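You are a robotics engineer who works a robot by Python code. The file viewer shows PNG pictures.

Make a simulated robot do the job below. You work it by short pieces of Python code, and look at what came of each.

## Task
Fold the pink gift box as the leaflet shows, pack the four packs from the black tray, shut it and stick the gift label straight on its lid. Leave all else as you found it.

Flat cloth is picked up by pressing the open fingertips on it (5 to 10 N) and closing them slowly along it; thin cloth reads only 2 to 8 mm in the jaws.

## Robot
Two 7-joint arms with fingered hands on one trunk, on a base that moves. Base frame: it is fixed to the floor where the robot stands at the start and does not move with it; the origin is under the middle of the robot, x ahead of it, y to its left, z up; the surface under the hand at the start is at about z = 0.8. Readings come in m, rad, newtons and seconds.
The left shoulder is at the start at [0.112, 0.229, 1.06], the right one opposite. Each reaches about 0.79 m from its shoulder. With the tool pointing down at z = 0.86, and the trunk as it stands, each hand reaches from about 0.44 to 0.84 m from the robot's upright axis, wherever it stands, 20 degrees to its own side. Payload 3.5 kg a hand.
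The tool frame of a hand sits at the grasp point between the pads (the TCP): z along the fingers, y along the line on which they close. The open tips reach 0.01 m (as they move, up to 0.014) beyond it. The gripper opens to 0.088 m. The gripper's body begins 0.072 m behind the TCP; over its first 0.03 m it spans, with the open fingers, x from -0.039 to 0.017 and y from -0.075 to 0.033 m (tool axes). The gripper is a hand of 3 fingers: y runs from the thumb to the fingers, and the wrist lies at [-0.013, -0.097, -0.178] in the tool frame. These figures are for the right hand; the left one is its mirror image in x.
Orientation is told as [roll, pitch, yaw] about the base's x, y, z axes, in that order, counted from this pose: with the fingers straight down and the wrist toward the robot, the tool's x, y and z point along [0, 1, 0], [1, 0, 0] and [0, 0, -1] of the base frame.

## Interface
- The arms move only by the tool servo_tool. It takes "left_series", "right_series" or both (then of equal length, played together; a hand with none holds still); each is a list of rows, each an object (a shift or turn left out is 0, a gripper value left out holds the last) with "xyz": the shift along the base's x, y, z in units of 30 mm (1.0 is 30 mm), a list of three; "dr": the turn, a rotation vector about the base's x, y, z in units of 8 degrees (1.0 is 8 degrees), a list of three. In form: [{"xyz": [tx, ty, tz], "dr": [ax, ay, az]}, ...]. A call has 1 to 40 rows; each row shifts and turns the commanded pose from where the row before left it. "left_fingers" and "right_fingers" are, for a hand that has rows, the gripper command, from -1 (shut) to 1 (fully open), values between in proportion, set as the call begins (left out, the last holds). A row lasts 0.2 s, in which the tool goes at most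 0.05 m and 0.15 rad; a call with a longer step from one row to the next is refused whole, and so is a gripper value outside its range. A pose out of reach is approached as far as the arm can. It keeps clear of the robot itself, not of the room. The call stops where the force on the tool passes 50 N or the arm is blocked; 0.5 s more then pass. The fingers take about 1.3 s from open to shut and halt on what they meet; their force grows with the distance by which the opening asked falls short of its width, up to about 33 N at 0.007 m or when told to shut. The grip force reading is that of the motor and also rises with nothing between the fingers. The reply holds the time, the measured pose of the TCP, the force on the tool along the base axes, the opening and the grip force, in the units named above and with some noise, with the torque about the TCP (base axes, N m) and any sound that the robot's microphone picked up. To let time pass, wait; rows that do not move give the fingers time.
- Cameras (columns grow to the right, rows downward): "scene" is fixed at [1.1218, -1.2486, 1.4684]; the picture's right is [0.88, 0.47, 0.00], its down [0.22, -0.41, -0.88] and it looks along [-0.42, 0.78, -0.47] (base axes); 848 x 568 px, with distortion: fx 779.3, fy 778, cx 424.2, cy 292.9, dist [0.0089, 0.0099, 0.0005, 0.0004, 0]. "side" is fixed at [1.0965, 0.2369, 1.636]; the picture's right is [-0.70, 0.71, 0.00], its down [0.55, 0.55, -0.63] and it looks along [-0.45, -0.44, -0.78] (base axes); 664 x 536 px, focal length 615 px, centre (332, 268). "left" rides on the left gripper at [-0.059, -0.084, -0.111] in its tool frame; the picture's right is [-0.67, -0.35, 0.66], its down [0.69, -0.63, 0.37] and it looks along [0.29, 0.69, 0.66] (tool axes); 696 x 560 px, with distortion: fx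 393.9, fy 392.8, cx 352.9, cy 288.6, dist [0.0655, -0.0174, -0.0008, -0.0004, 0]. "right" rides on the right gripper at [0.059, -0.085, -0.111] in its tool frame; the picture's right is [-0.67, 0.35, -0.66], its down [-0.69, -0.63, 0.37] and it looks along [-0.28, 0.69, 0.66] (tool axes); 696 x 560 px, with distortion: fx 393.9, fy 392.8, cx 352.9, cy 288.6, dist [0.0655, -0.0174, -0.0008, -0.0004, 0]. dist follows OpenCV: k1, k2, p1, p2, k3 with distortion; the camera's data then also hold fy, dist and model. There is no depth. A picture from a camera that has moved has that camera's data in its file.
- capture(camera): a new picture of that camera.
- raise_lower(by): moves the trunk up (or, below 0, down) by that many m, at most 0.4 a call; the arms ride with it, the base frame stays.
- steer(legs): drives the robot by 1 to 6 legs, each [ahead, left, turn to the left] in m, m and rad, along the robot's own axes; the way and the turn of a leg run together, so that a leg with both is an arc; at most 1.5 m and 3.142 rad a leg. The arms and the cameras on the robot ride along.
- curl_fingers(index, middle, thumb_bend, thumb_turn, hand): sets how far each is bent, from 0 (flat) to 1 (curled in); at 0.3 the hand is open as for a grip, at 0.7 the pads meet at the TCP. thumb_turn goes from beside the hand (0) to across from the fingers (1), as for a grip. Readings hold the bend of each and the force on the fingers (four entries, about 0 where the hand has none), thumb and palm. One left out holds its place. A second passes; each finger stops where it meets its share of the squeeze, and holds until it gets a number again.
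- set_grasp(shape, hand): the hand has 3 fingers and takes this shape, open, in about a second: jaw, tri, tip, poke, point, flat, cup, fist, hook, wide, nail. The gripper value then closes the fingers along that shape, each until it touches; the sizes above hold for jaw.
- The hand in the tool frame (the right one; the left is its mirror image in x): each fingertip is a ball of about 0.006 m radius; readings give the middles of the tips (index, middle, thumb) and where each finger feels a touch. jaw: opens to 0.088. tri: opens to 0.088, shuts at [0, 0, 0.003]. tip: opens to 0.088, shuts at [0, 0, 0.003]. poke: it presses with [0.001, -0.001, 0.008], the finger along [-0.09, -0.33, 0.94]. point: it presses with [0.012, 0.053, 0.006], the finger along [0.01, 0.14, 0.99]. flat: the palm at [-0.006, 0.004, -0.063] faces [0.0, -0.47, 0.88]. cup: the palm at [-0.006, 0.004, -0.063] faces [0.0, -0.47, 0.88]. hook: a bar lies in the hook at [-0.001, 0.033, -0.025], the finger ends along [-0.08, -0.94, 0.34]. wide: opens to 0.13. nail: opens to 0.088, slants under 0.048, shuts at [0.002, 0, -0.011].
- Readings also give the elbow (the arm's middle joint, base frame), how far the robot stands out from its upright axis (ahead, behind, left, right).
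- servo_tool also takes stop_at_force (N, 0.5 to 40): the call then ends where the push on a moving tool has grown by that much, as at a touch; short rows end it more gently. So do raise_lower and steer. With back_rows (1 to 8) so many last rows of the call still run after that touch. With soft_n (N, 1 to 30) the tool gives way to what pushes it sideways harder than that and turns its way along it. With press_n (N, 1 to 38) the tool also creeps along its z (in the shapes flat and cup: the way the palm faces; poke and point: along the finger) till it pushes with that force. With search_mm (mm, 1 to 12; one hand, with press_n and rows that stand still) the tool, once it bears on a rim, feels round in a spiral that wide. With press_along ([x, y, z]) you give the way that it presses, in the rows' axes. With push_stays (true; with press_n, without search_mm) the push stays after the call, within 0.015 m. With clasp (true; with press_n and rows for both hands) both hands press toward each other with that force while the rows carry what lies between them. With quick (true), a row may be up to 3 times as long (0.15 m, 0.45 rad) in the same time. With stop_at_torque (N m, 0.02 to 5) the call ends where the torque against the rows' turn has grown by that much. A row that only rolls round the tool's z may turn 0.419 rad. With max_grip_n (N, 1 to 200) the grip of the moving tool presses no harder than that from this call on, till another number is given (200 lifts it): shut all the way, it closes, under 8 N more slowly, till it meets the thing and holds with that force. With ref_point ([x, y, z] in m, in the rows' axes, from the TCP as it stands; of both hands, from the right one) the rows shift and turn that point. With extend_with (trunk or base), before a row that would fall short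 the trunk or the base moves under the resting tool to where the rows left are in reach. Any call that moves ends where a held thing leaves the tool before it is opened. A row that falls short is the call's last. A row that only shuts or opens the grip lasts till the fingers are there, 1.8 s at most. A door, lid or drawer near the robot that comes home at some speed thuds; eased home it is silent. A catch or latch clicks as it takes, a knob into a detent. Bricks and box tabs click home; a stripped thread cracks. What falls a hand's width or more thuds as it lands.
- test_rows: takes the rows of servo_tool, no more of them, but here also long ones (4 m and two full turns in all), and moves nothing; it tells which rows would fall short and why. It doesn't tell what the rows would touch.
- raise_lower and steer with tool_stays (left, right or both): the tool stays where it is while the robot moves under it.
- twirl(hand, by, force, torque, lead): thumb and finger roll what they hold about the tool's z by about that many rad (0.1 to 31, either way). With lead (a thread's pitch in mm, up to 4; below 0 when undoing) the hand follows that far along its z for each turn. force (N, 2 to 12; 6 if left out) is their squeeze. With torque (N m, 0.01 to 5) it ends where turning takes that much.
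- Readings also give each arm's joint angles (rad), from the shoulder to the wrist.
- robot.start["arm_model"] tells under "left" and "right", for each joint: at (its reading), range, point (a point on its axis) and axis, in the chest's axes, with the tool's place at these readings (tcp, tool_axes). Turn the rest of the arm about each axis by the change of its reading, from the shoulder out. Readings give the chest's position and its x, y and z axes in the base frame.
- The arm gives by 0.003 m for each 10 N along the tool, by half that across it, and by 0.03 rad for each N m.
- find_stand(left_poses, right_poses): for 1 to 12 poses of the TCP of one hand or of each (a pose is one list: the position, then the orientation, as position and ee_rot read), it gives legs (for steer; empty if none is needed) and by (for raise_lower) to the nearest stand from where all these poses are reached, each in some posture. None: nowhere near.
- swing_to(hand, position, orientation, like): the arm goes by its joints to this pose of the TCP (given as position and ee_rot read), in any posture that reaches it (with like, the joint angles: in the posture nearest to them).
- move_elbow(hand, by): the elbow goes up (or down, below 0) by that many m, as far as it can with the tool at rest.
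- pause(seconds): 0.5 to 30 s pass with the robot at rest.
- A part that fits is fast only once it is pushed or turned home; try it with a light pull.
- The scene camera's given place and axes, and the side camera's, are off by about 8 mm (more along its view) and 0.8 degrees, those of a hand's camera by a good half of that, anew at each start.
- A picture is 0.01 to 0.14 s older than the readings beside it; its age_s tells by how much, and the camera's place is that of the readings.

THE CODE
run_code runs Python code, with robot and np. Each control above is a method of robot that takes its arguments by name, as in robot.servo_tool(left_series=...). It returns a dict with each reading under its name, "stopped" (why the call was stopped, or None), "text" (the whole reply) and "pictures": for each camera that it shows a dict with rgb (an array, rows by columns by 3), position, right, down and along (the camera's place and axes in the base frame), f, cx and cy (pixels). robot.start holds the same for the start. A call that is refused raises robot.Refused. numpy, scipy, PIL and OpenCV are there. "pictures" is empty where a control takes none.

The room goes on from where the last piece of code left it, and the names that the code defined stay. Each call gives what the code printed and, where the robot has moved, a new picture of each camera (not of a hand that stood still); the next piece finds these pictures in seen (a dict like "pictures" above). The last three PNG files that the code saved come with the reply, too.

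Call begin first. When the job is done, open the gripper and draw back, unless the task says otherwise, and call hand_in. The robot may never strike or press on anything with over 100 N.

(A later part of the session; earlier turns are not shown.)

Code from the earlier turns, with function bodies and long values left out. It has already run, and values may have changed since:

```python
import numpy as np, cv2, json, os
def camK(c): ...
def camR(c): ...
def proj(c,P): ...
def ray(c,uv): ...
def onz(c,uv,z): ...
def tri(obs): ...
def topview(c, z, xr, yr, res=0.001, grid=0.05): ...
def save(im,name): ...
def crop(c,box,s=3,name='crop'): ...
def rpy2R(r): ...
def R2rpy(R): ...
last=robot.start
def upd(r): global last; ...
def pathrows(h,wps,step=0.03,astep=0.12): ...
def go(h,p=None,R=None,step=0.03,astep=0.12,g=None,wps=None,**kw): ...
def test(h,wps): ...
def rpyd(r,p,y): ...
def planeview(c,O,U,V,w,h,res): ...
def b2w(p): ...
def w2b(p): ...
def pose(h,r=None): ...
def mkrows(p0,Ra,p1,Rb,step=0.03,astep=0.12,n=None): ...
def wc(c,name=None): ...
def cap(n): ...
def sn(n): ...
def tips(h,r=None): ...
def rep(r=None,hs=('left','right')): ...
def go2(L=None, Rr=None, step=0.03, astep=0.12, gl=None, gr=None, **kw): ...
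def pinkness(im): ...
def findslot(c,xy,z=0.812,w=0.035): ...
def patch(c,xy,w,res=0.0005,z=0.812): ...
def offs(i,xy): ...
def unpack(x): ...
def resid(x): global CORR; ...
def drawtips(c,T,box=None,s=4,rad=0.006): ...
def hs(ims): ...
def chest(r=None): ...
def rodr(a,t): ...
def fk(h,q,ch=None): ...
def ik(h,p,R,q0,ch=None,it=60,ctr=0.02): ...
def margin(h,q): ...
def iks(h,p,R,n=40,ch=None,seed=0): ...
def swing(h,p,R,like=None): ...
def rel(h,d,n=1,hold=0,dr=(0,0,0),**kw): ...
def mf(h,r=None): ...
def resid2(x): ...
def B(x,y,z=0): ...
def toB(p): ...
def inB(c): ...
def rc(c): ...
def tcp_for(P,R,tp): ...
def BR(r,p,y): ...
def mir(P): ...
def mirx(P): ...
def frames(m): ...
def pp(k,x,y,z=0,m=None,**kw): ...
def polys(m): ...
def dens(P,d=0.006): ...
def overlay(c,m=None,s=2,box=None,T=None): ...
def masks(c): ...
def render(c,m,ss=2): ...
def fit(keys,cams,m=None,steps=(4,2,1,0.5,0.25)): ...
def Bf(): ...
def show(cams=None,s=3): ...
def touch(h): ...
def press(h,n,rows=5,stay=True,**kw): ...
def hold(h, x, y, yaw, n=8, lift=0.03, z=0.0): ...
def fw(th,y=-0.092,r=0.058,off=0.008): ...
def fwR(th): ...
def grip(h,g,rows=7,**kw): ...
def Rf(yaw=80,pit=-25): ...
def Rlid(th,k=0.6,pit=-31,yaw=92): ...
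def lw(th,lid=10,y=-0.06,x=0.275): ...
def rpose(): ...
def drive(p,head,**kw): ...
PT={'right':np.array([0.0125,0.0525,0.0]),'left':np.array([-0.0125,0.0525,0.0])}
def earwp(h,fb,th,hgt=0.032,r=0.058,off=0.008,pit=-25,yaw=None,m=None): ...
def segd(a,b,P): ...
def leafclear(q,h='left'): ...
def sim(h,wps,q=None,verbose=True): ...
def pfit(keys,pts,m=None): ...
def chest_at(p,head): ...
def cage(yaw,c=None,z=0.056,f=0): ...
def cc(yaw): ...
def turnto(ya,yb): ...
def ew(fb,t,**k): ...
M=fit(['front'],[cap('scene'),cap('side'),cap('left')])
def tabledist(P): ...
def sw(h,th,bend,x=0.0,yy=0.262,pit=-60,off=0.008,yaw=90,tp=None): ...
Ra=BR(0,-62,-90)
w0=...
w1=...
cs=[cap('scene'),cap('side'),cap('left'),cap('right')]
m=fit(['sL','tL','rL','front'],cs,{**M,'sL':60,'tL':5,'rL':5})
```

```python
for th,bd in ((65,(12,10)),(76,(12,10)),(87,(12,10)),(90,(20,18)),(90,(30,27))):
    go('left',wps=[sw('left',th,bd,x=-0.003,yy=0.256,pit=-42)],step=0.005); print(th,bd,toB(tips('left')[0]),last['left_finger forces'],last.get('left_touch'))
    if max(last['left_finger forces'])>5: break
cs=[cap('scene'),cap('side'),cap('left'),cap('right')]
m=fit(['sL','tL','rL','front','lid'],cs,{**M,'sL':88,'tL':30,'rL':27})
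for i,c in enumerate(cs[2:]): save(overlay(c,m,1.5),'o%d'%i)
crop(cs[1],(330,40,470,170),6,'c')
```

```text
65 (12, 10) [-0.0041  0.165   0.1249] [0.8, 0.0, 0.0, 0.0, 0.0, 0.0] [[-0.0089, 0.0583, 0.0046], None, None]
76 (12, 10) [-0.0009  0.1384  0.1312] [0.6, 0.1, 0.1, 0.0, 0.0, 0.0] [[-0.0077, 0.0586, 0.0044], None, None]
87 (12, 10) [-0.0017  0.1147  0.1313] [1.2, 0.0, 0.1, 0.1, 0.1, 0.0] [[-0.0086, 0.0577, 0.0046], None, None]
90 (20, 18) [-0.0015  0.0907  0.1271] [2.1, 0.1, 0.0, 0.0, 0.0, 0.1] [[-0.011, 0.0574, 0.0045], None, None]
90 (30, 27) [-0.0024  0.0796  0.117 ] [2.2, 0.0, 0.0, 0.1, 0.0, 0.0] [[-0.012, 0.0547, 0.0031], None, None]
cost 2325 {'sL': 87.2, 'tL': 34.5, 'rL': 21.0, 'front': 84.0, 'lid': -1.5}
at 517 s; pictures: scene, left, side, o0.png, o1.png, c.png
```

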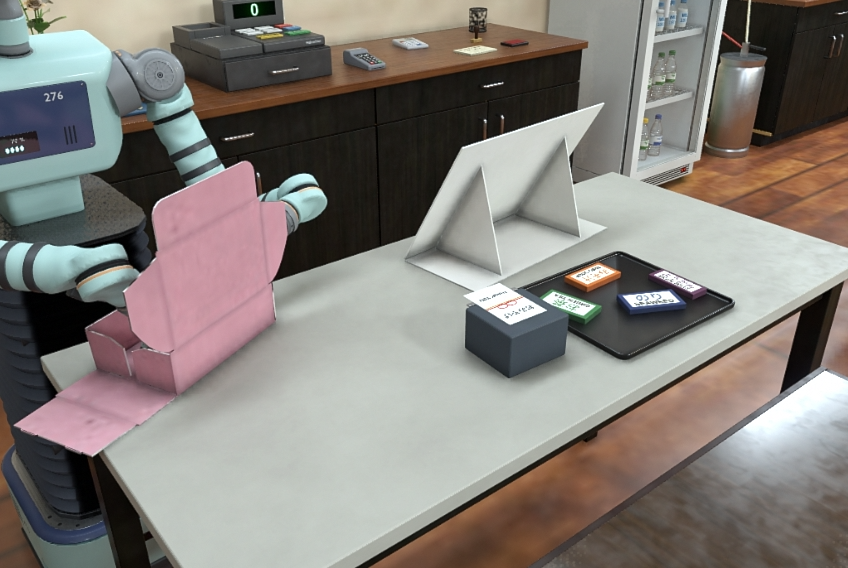

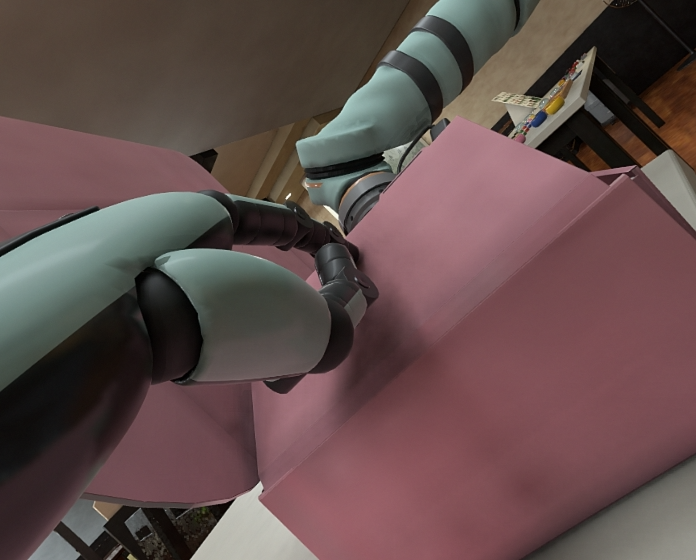

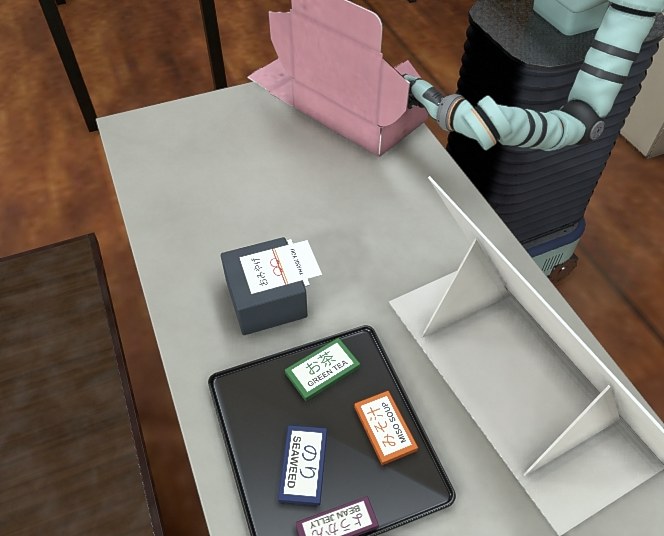

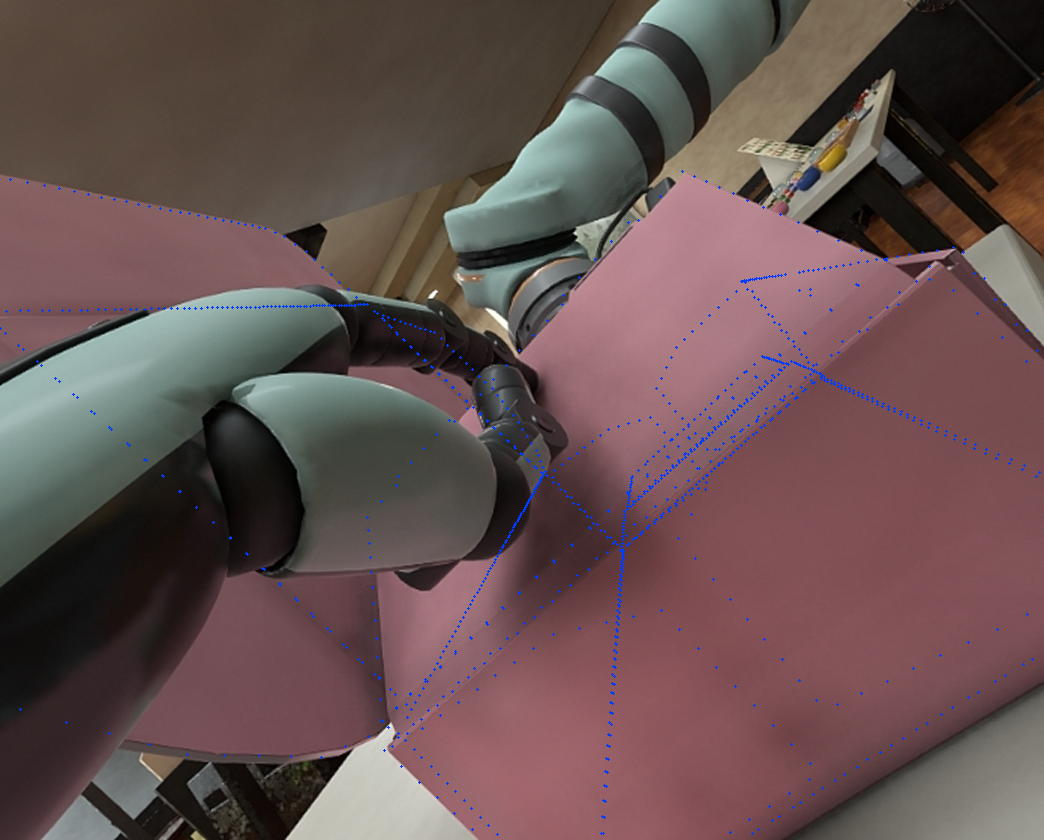

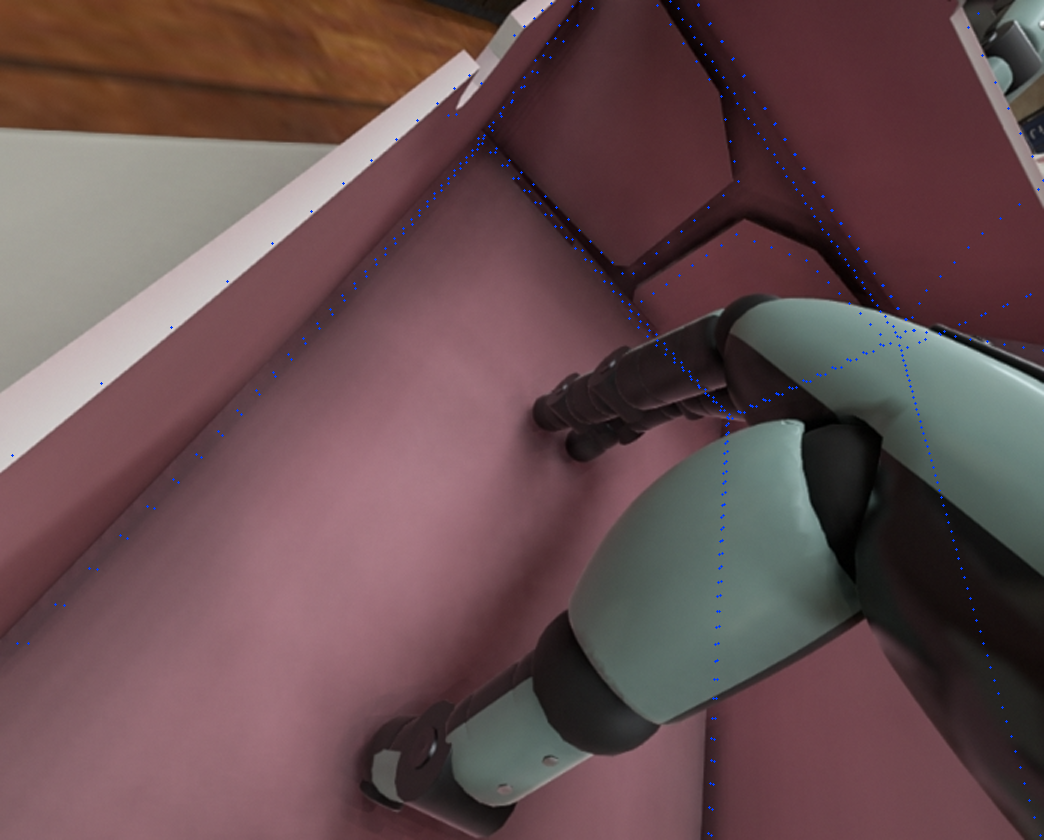

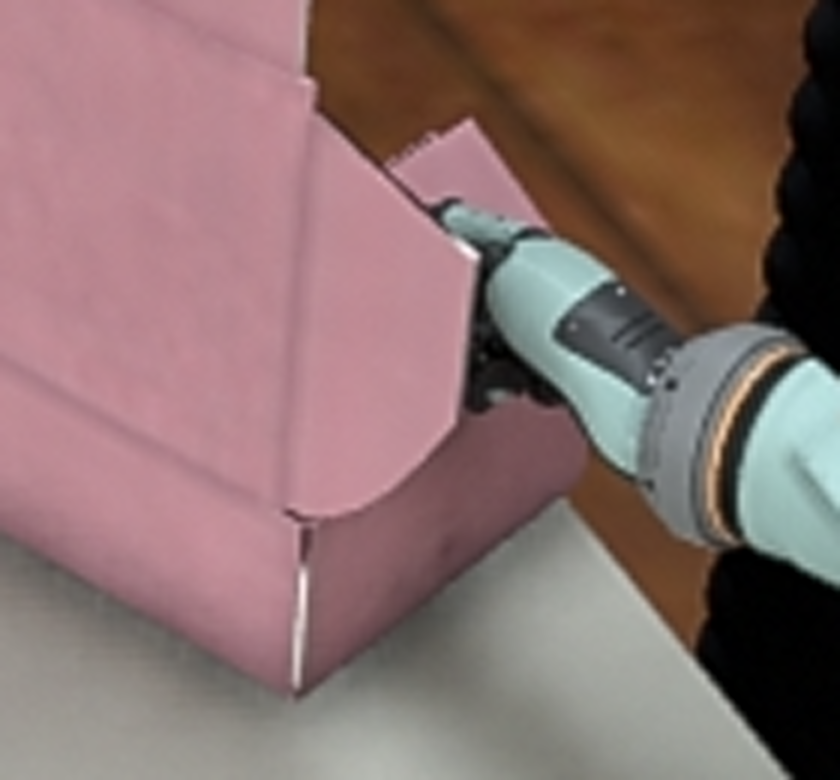

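```python
for th,bd,pit in ((89,(42,30),-28),(89,(52,36),-14),(89,(58,42),-5)):
    go('left',wps=[sw('left',th,bd,x=-0.003,yy=0.258,pit=pit)],step=0.005); print(th,bd,toB(tips('left')[0]),last['left_finger forces'],last.get('left_touch'))
    if max(last['left_finger forces'])>6: break
cs=[cap('scene'),cap('side'),cap('left'),cap('right')]
m=fit(['sL','tL','rL'],cs,{**M,'sL':86,'tL':58,'rL':42}); save(overlay(cs[2],m,1.5),'o0')
go('left',wps=[sw('left',th,bd,x=-0.003,yy=0.256,pit=pit) for th,bd,pit in((88,(45,32),-20),(85,(35,25),-30),(75,(30,20),-35),(62,(25,15),-35),(50,(20,10),-35))],step=0.007); print(last['left_finger forces'])
rel('left',Bf()[1]@[0,0.04,0.02],4)
cs=[cap('scene'),cap('side'),cap('left'),cap('right')]
M=fit(['sL','tL','rL'],cs,{**M,'sL':58,'tL':30,'rL':15}); save(overlay(cs[2],M,1.5),'o1')
```

```text
89 (42, 30) [-0.0041  0.0703  0.1011] [1.7, 0.1, 0.0, 0.0, 0.1, 0.1] [[-0.0108, 0.0523, 0.0052], None, None]
89 (52, 36) [-0.0028  0.0644  0.0895] [1.7, 0.0, 0.0, 0.1, 0.1, 0.0] [[-0.0112, 0.052, 0.0042], None, None]
89 (58, 42) [-0.0028  0.0601  0.0738] [1.8, 0.0, 0.1, 0.0, 0.1, 0.1] [[-0.0112, 0.0524, 0.0042], None, None]
cost 3851 {'sL': 87.5, 'tL': 55.0, 'rL': 36.0}
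[0.0, 0.0, 0.1, 0.1, 0.0, 0.1]
cost 1869 {'sL': 64.4, 'tL': 48.4, 'rL': 15.0}
at 532 s; pictures: scene, left, side, o0.png, o1.png
```

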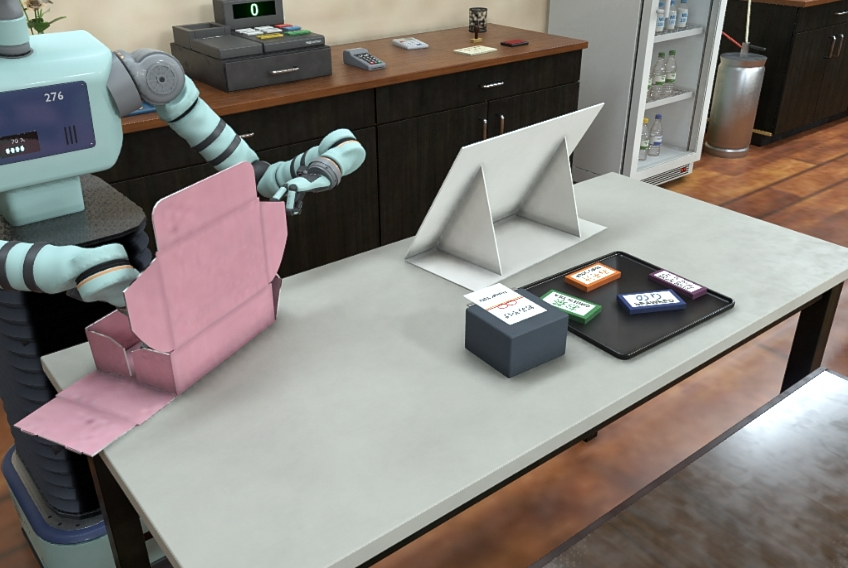

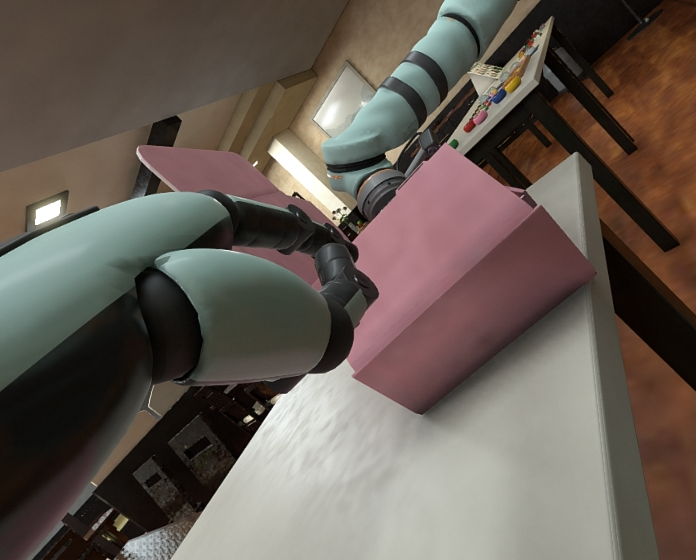

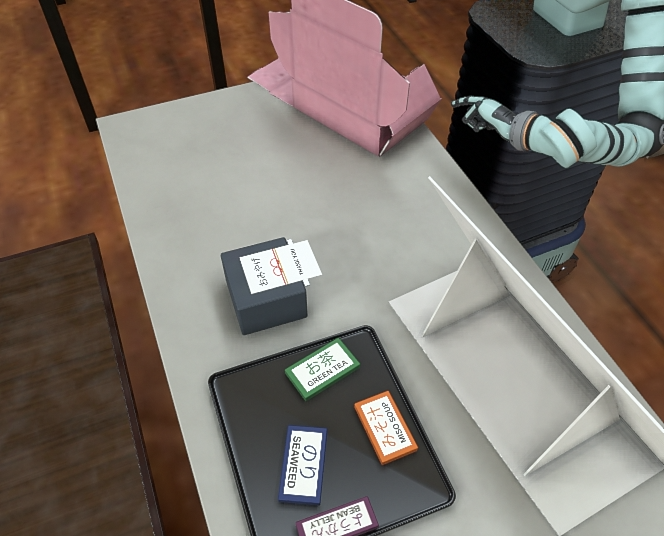

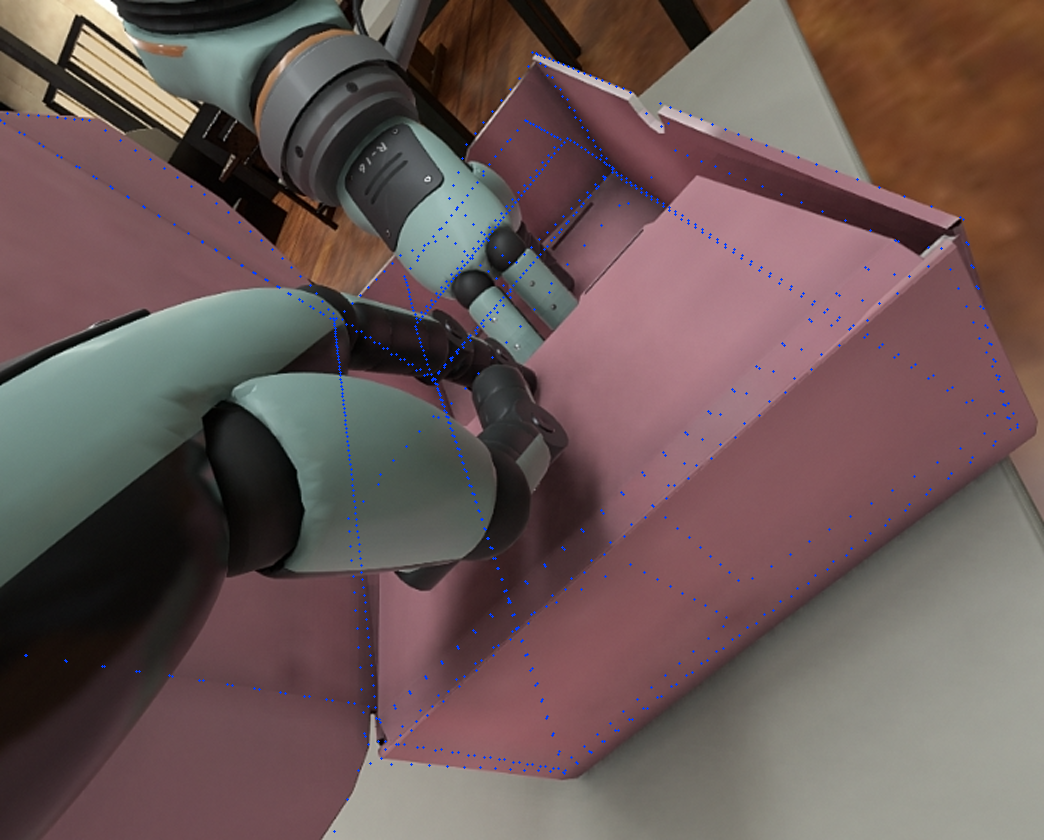

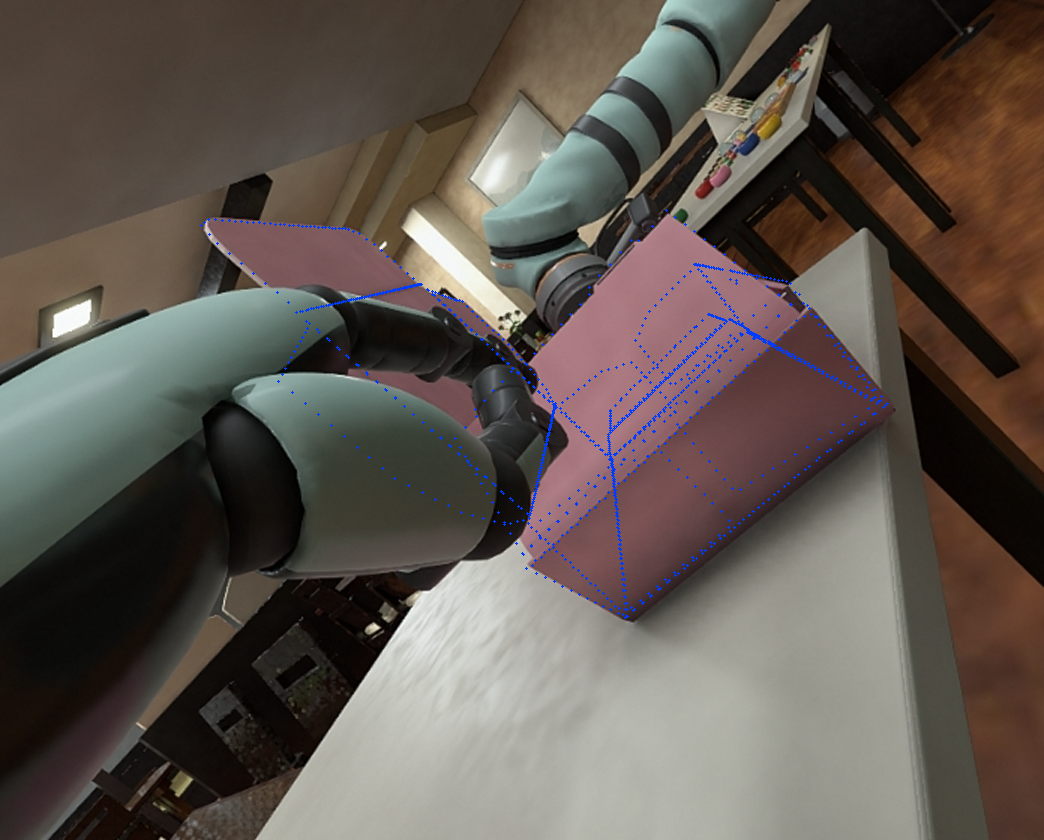

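```python
def jawpose(h,fing,pit=None,thumb=None,w=0.088,x=0.0):
    # fing, thumb: (|y|,z) of tip centres in B
    s=1 if h=='left' else -1; f=np.array(fing,float)
    if thumb is not None:
        d=f-np.array(thumb,float); w=np.linalg.norm(d)-0.012; pit=-np.degrees(np.arctan2(d[1],-d[0]))
    R=BR(0,pit,-s*90)
    return tcp_for(B(x,s*f[0],f[1]),R,[0,w/2+0.006,0.003]),R,w
def fpt(sL,phi,r=0.05,off=0.008):
    t=min(phi*0.6,90); p=toB(pp('rL',0,0.203+r,-off,sL=sL,tL=t,rL=phi-t)); return np.array([p[1],p[2]])
def gval(w): return float(np.clip(-1+2*w/0.088,-1,1))
upd(robot.set_grasp(shape='jaw',hand='left'))
seq=[jawpose('left',fpt(64,63,0.055,0.02),-45),jawpose('left',fpt(66,65,0.055),-45),jawpose('left',fpt(77,68,0.055),-43),jawpose('left',fpt(88,72,0.053),-41),jawpose('left',fpt(89,82,0.05),-37)]
for p_,R_,w_ in seq: print(toB(p_+R_@[0,-0.05,0]),toB(p_+R_@[0,0.05,0]))
sim('left',[s[:2] for s in seq])
go('left',wps=[seq[0][:2]],step=0.015,g=1); print(toB(tips('left')))
go('left',wps=[s[:2] for s in seq[1:]],step=0.005); print(toB(tips('left')),last['left_finger forces'])
for phi in (95,110,125,140,155,168,180): print(phi,fpt(90,phi,0.046))
```

```text
[-0.      0.2079  0.0591] [-0.      0.1372  0.1298]
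[-0.      0.1923  0.0509] [0.     0.1216 0.1216]
[-0.      0.1695  0.0486] [-0.      0.0964  0.1168]
[-0.      0.15    0.0396] [-0.      0.0745  0.1052]
[-0.      0.1515  0.0346] [-0.      0.0716  0.0948]
[ 0.34  0.32  0.33  1.81  2.11 -1.7  -0.53] e0.000 elb [-0.45  0.08  0.85] wr [-0.19  0.16  0.96] leaf 0.16
[ 0.35  0.28  0.31  1.79  2.06 -1.68 -0.56] e0.000 elb [-0.44  0.07  0.84] wr [-0.19  0.15  0.95] leaf 0.16
[ 0.38  0.25  0.27  1.79  1.97 -1.66 -0.54] e0.000 elb [-0.43  0.06  0.84] wr [-0.17  0.13  0.95] leaf 0.17
[ 0.41  0.21  0.23  1.77  1.89 -1.65 -0.54] e0.000 elb [-0.42  0.05  0.84] wr [-0.16  0.11  0.95] leaf 0.18
[ 0.42  0.23  0.2   1.77  1.84 -1.66 -0.5 ] e0.000 elb [-0.42  0.05  0.85] wr [-0.16  0.1   0.95] leaf 0.18
[[-0.0031  0.1355  0.1296]
 [ 0.0104  0.1358  0.1277]
 [ 0.0018  0.2081  0.0584]]
[[-0.0063  0.0695  0.0932]
 [ 0.0072  0.07    0.0915]
 [-0.0006  0.1503  0.0318]] [0.3, 0.9, 0.0, 0.0, 0.0, 0.0]
95 [0.0697 0.0798]
110 [0.07   0.0667]
125 [0.0735 0.0542]
140 [0.0801 0.043 ]
155 [0.0892 0.0343]
168 [0.0986 0.0295]
180 [0.108 0.027]
at 541 s; pictures: scene, left, side
```

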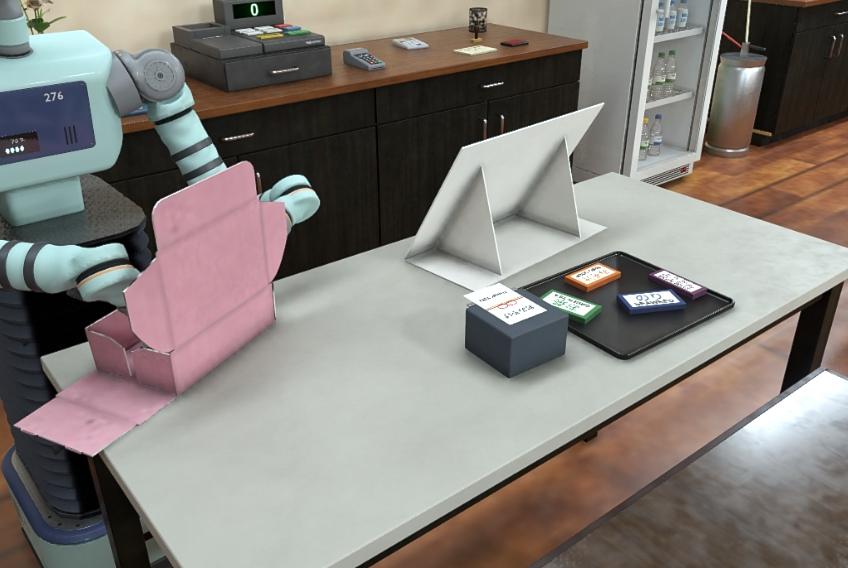

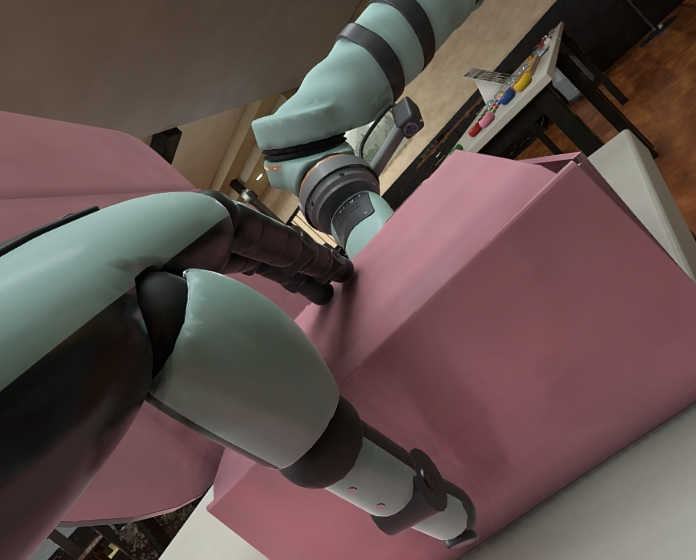

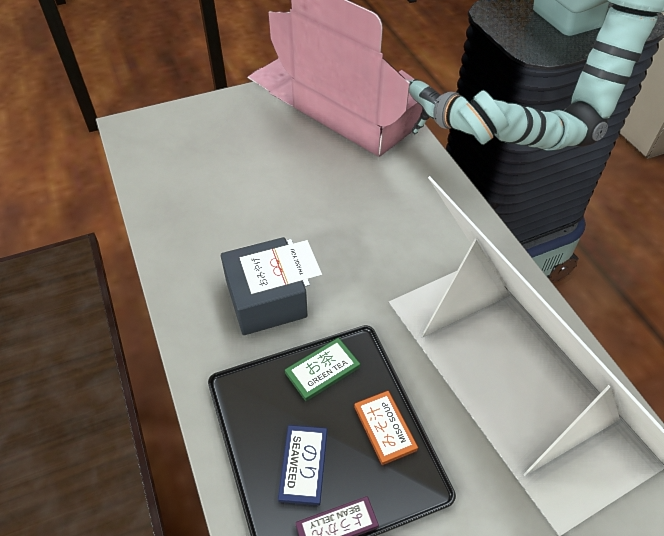

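```python
def rollstep(h,phi,thumb,r=0.046,mg=14,x=0.0):
    p,R,w=jawpose(h,fpt(90,phi,r),thumb=thumb,x=x)
    rows=pathrows(h,[(p,R)],0.004,0.05)+[{}]*2
    upd(robot.servo_tool(**{h+'_series':rows,h+'_fingers':gval(w)},max_grip_n=mg))
    T=toB(tips(h)); print(phi,'w %.4f/%.4f'%(w,last[h+'_gripper_width']),T[1,1:],T[2,1:],last[h+'_finger forces'],mf(h).round(1),last['stopped'],[l for l in last['text'].split('\n') if 'sound' in l or 'click' in l or 'heard' in l])
for phi,th,r in ((92,(0.138,0.037),0.05),(103,(0.132,0.04),0.049),(115,(0.1315,0.04),0.047),(127,(0.1315,0.038),0.046),(139,(0.1315,0.036),0.045)):
    rollstep('left',phi,th,r)
M.update(sL=89,tL=85,rL=54); show([cap('left'),cap('right')])
```

```text
92 w 0.0730/0.0731 [0.0664 0.0823] [0.1401 0.0383] [0.7, 0.7, 0.0, 0.0, 0.0, 0.1] [-0.5 -0.6  1.3] None []
103 w 0.0609/0.0616 [0.0653 0.0718] [0.13  0.041] [1.1, 0.5, 0.0, 0.0, 2.4, 0.0] [-0.5  0.6  1. ] None []
115 w 0.0534/0.0511 [0.0686 0.063 ] [0.1299 0.0429] [1.2, 0.6, 0.0, 0.0, 3.5, 0.1] [-2.4  1.1  0.8] None []
127 w 0.0471/0.0440 [0.0738 0.0527] [0.1296 0.0396] [1.1, 0.7, 0.0, 0.0, 2.6, 0.1] [-0.7  1.5  2.4] None []
139 w 0.0399/0.0361 [0.0818 0.0436] [0.1309 0.0355] [1.6, 0.8, 0.0, 0.0, 2.9, 0.0] [0.9 1.9 3.1] None []
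at 551 s; pictures: scene, left, side, o0.png, o1.png
```

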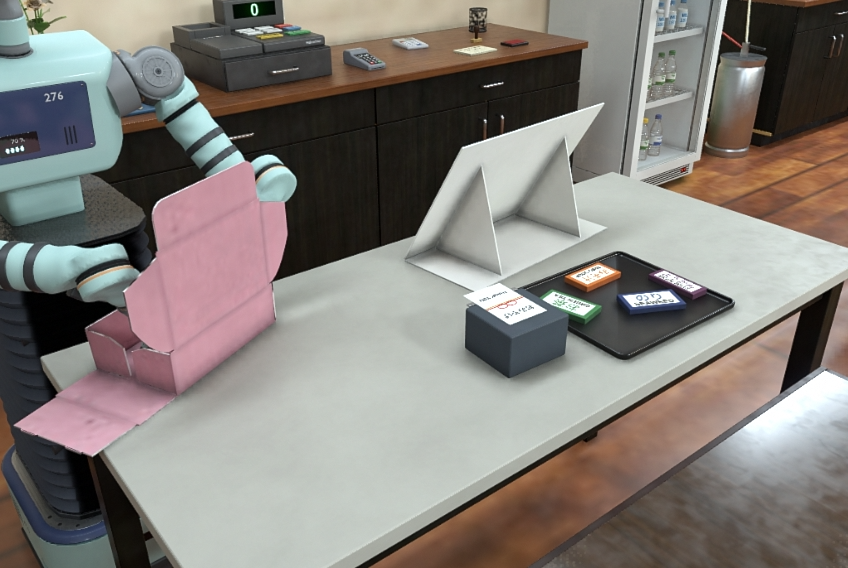

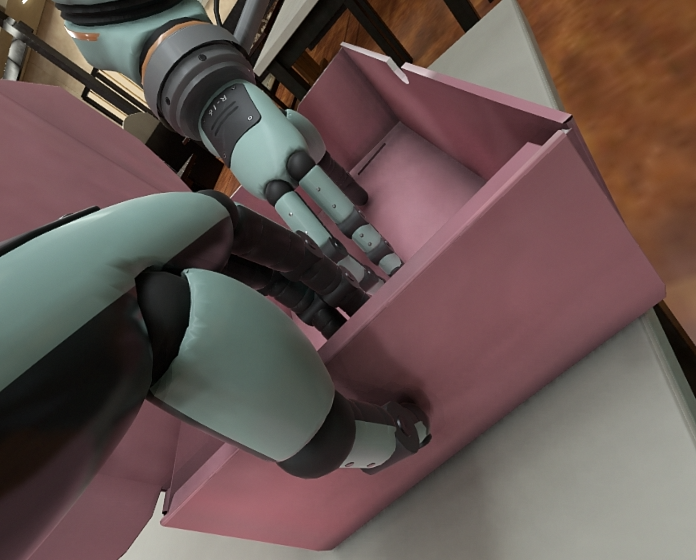

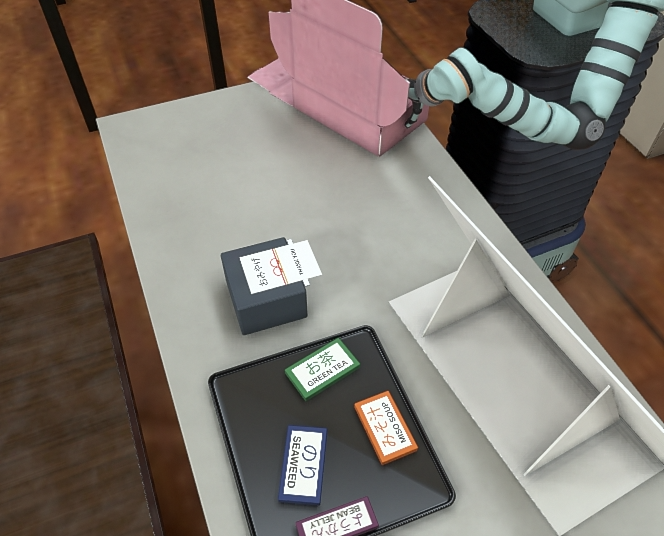

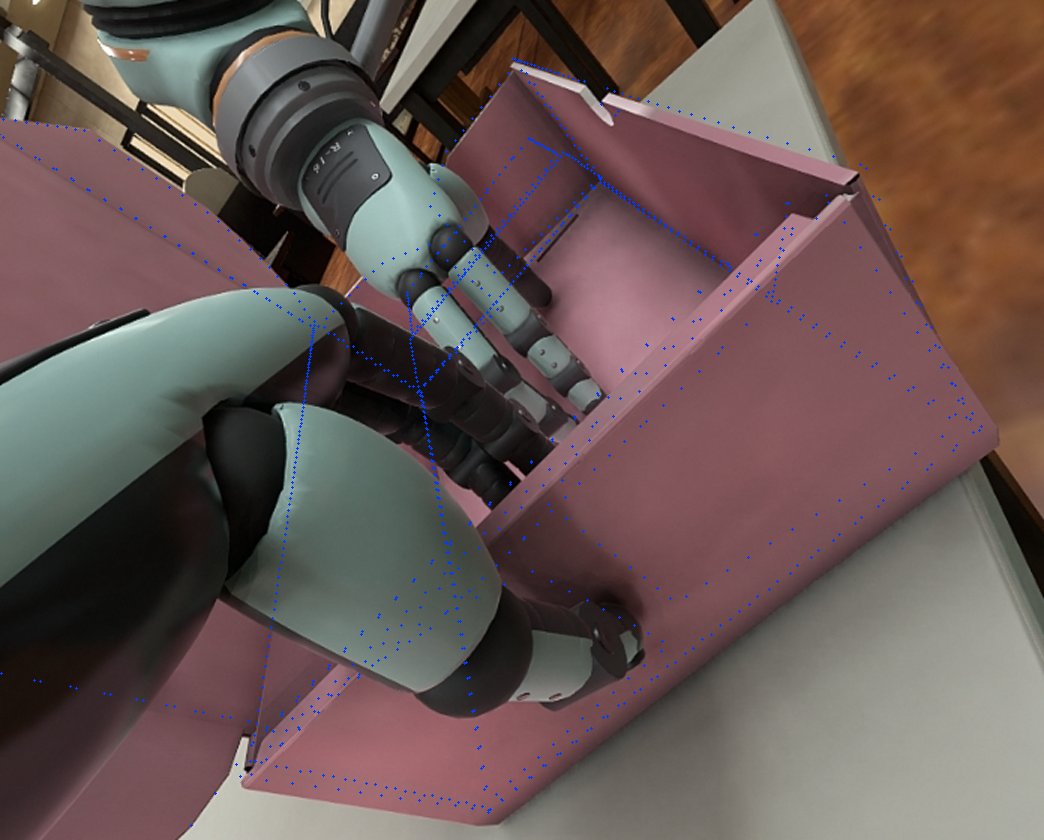

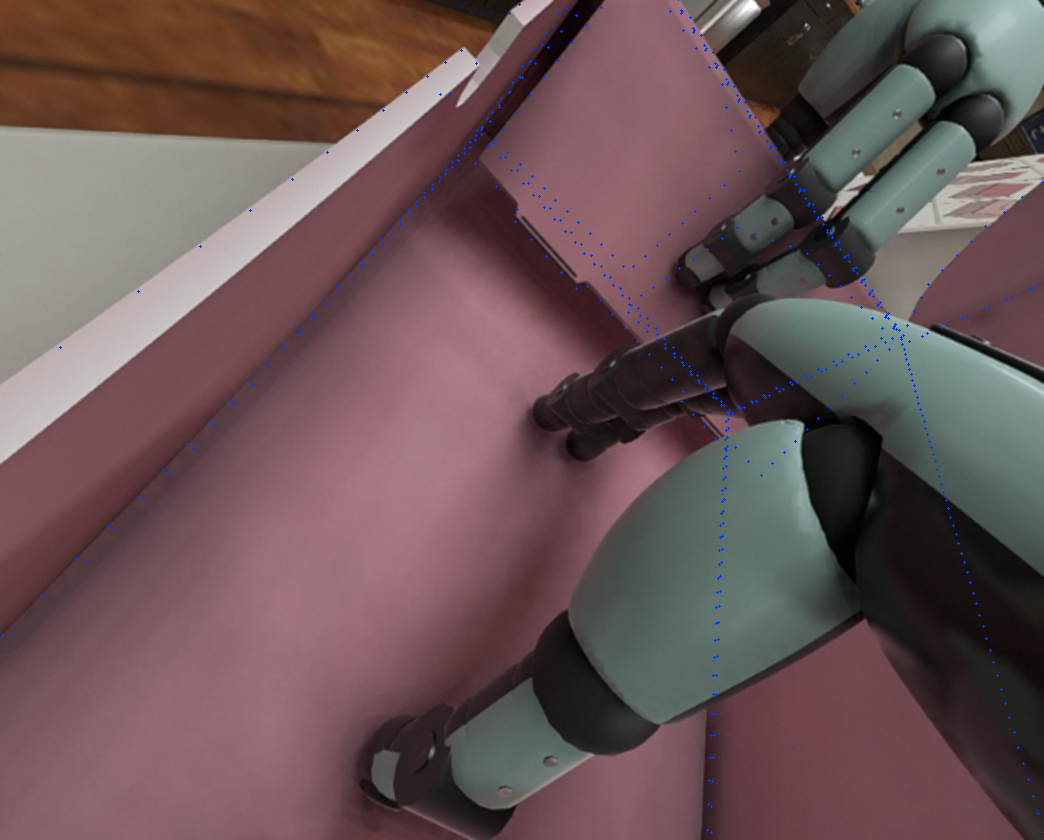

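```python
def sounds(): return [l for l in last['text'].split('\n') if l.split(':')[0] not in robot.start and not any(k in l for k in('mean force','touch','joints allow','still pressing'))]
def rollstep(h,phi,thumb,r=0.046,mg=14,x=0.0):
    p,R,w=jawpose(h,fpt(90,phi,r),thumb=thumb,x=x)
    rows=pathrows(h,[(p,R)],0.004,0.05)+[{}]*3
    upd(robot.servo_tool(**{h+'_series':rows,h+'_fingers':gval(w)},max_grip_n=mg))
    T=toB(tips(h)); print(phi,'w %.4f/%.4f'%(w,last[h+'_gripper_width']),T[1,1:],T[2,1:],last[h+'_finger forces'],mf(h).round(1),last['stopped'],sounds())
ims=[]
for phi,th,r in ((150,(0.131,0.035),0.044),(161,(0.131,0.033),0.043),(171,(0.131,0.032),0.043)):
    rollstep('left',phi,th,r); ims.append(crop(cap('right'),(280,40,560,320),2,None))
save(hs(ims),'a')
```

```text
150 w 0.0322/0.0306 [0.0864 0.0384] [0.1289 0.0361] [1.4, 0.8, 0.1, 0.0, 3.4, 0.1] [-2.3  0.9  0.5] None []
161 w 0.0247/0.0246 [0.0944 0.0357] [0.1297 0.0351] [1.2, 0.7, 0.1, 0.0, 2.1, 0.1] [-2.1  2.9  2.7] None []
171 w 0.0176/0.0212 [0.0979 0.0333] [0.129  0.0342] [8.2, 4.2, 0.0, 0.0, 10.2, 0.0] [ 0.9 -0.7  3.5] None []
at 558 s; pictures: scene, left, side, a.png
```

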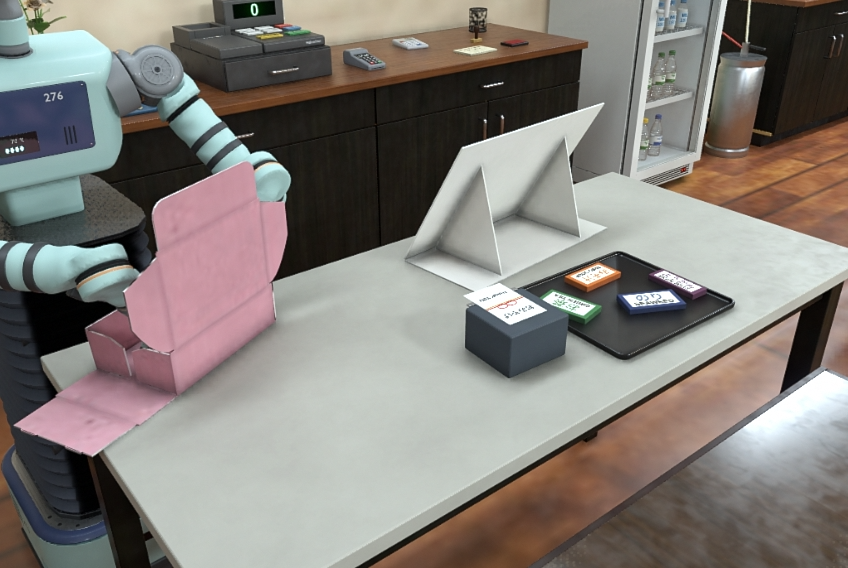

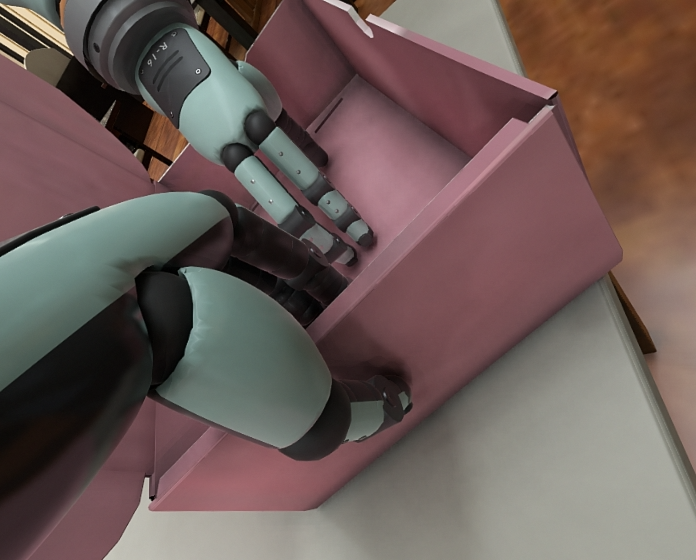

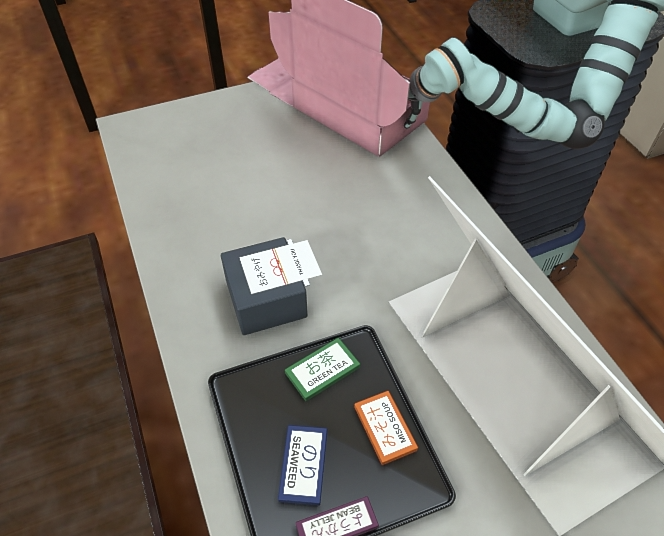

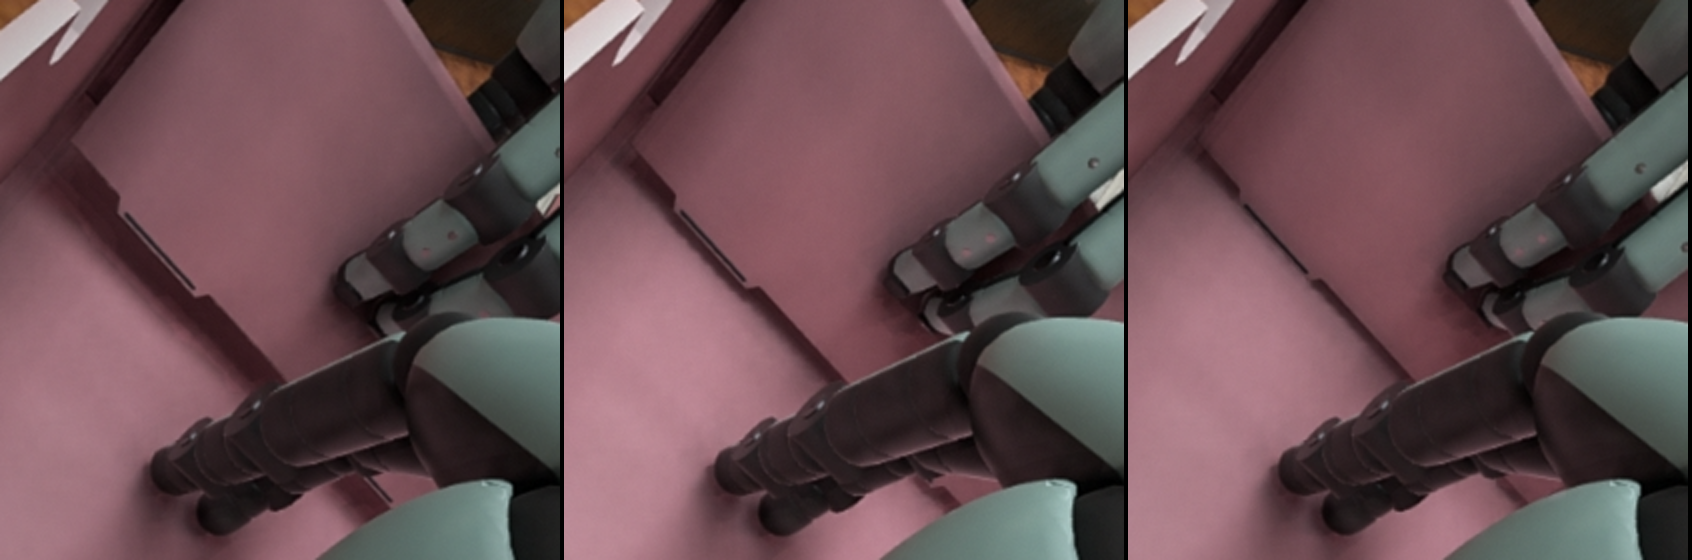

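```python
ims=[]
rollstep('left',181,(0.1305,0.031),0.043,mg=22); ims.append(crop(cap('right'),(280,40,560,320),2,None))
upd(robot.pause(seconds=0.6)); print(last['left_gripper_width'],last['left_finger forces'],sounds()); ims.append(crop(cap('right'),(280,40,560,320),2,None))
save(hs(ims),'a'); rep()
```

```text
181 w 0.0098/0.0200 [0.0995 0.0317] [0.1286 0.0331] [15.0, 10.1, 0.1, 0.0, 15.8, 0.1] [ 4.6 -5.3  8.8] None []
0.02 [15.0, 10.1, 0.0, 0.0, 15.7, 0.0] []
t 561.8 stopped None
left [-0.0751 -0.0589  0.8389] [ -0.1   2.5 -59.1] F [ 5.2 -5.2  8.6] w 0.02 g 22.1 ff [15.0, 10.1, 0.0, 0.0, 15.7, 0.0] elb [-0.35  0.11  0.91]
right [-0.0155 -0.1869  0.8101] [ -0.6  -1.4 115.5] F [ 0.2  1.  14.4] w 0.077 g 0.1 ff [0.0, 6.1, 0.1, 0.0, 9.2, 0.0] elb [-0.16 -0.48  1.01]
  > left_mean force: [1.83, -7.47, 9.12]
  > left_touch: [[-0.0054, 0.0138, 0.0033], [0.0111, 0.0142, 0.007], [-0.0002, -0.0087, 0.0003]]
  > right_mean force: [1.18, 1.05, 15.49]
  > right_still pressing with: 16
  > right_touch: [-, [-0.0072, 0.0534, 0.0088], [0.004, -0.0514, 0.0069]]
at 562 s; pictures: scene, side, a.png
```

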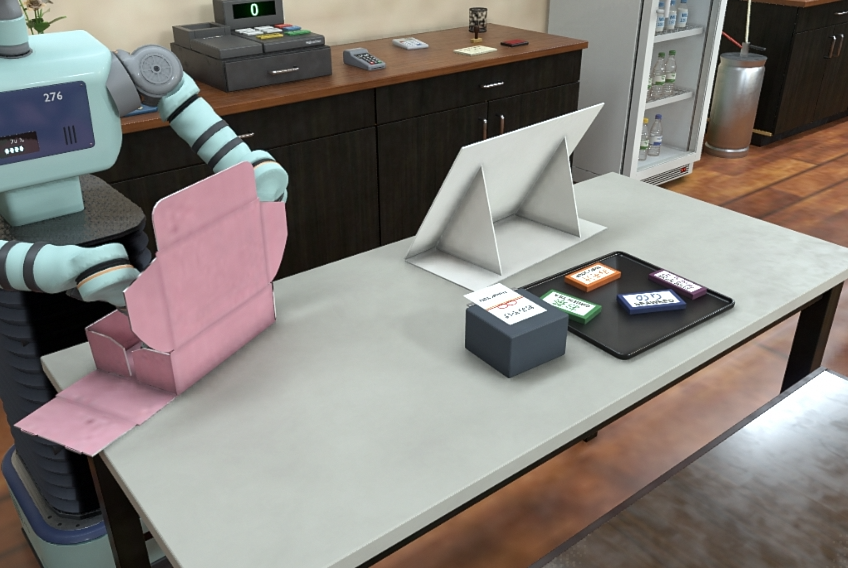

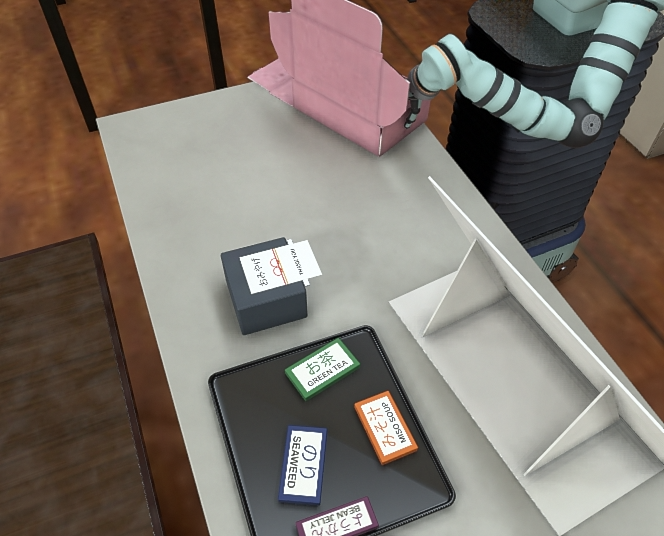

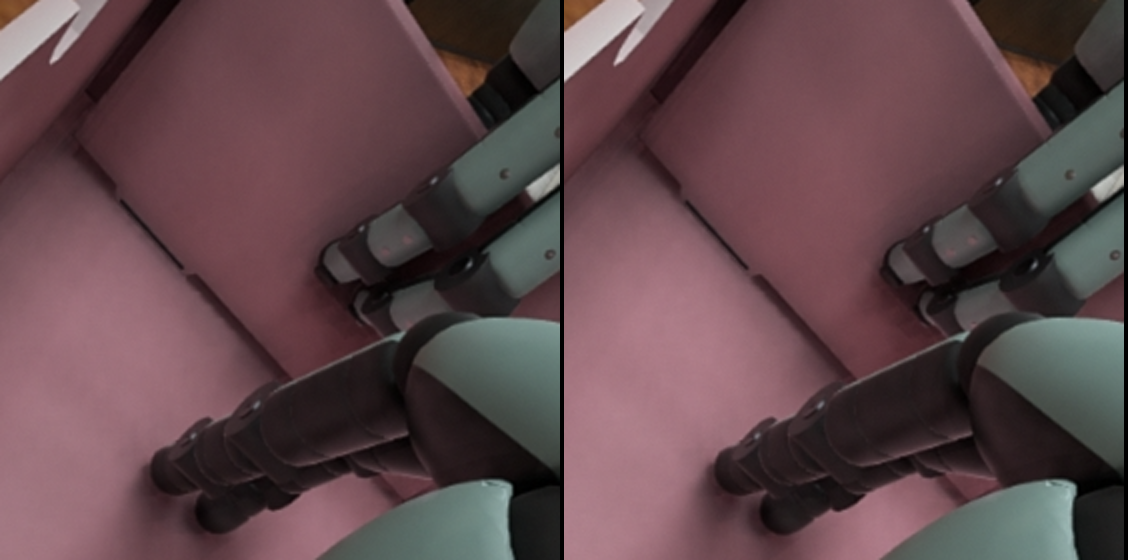

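```python
def st_(h='left'):
    T=toB(tips(h)); print('w %.4f'%last[h+'_gripper_width'],T[1,1:],T[2,1:],last[h+'_finger forces'],(mf(h)@Bf()[1]).round(1),last['stopped'],sounds())
def relB(h,d,n=1,hold=0,dr=(0,0,0),**kw): return rel(h,Bf()[1]@np.array(d,float),n,hold,Bf()[1]@np.array(dr,float),**kw)
relB('left',(0,-0.001,0.0028),2,3); st_()
relB('left',(0,0,0.001),2,3,dr=(-4,0,0)); st_()
relB('left',(0,0,0.0),2,3,dr=(-4,0,0)); st_()
save(crop(cap('right'),(280,40,560,320),3,None),'a')
```

```text
w 0.0199 [0.0997 0.0318] [0.1288 0.0333] [14.8, 8.4, 0.1, 0.1, 15.2, 0.0] [ 1.  -6.8  4.1] None []
w 0.0199 [0.1006 0.0344] [0.1291 0.0354] [13.3, 7.4, 0.0, 0.0, 15.7, 0.1] [ 0.7 -5.3  1.6] None []
w 0.0199 [0.1007 0.0347] [0.1287 0.0339] [12.6, 7.1, 0.0, 0.0, 15.9, 0.0] [-0.4 -4.7  1.8] None []
at 568 s; pictures: scene, left, side, a.png
```

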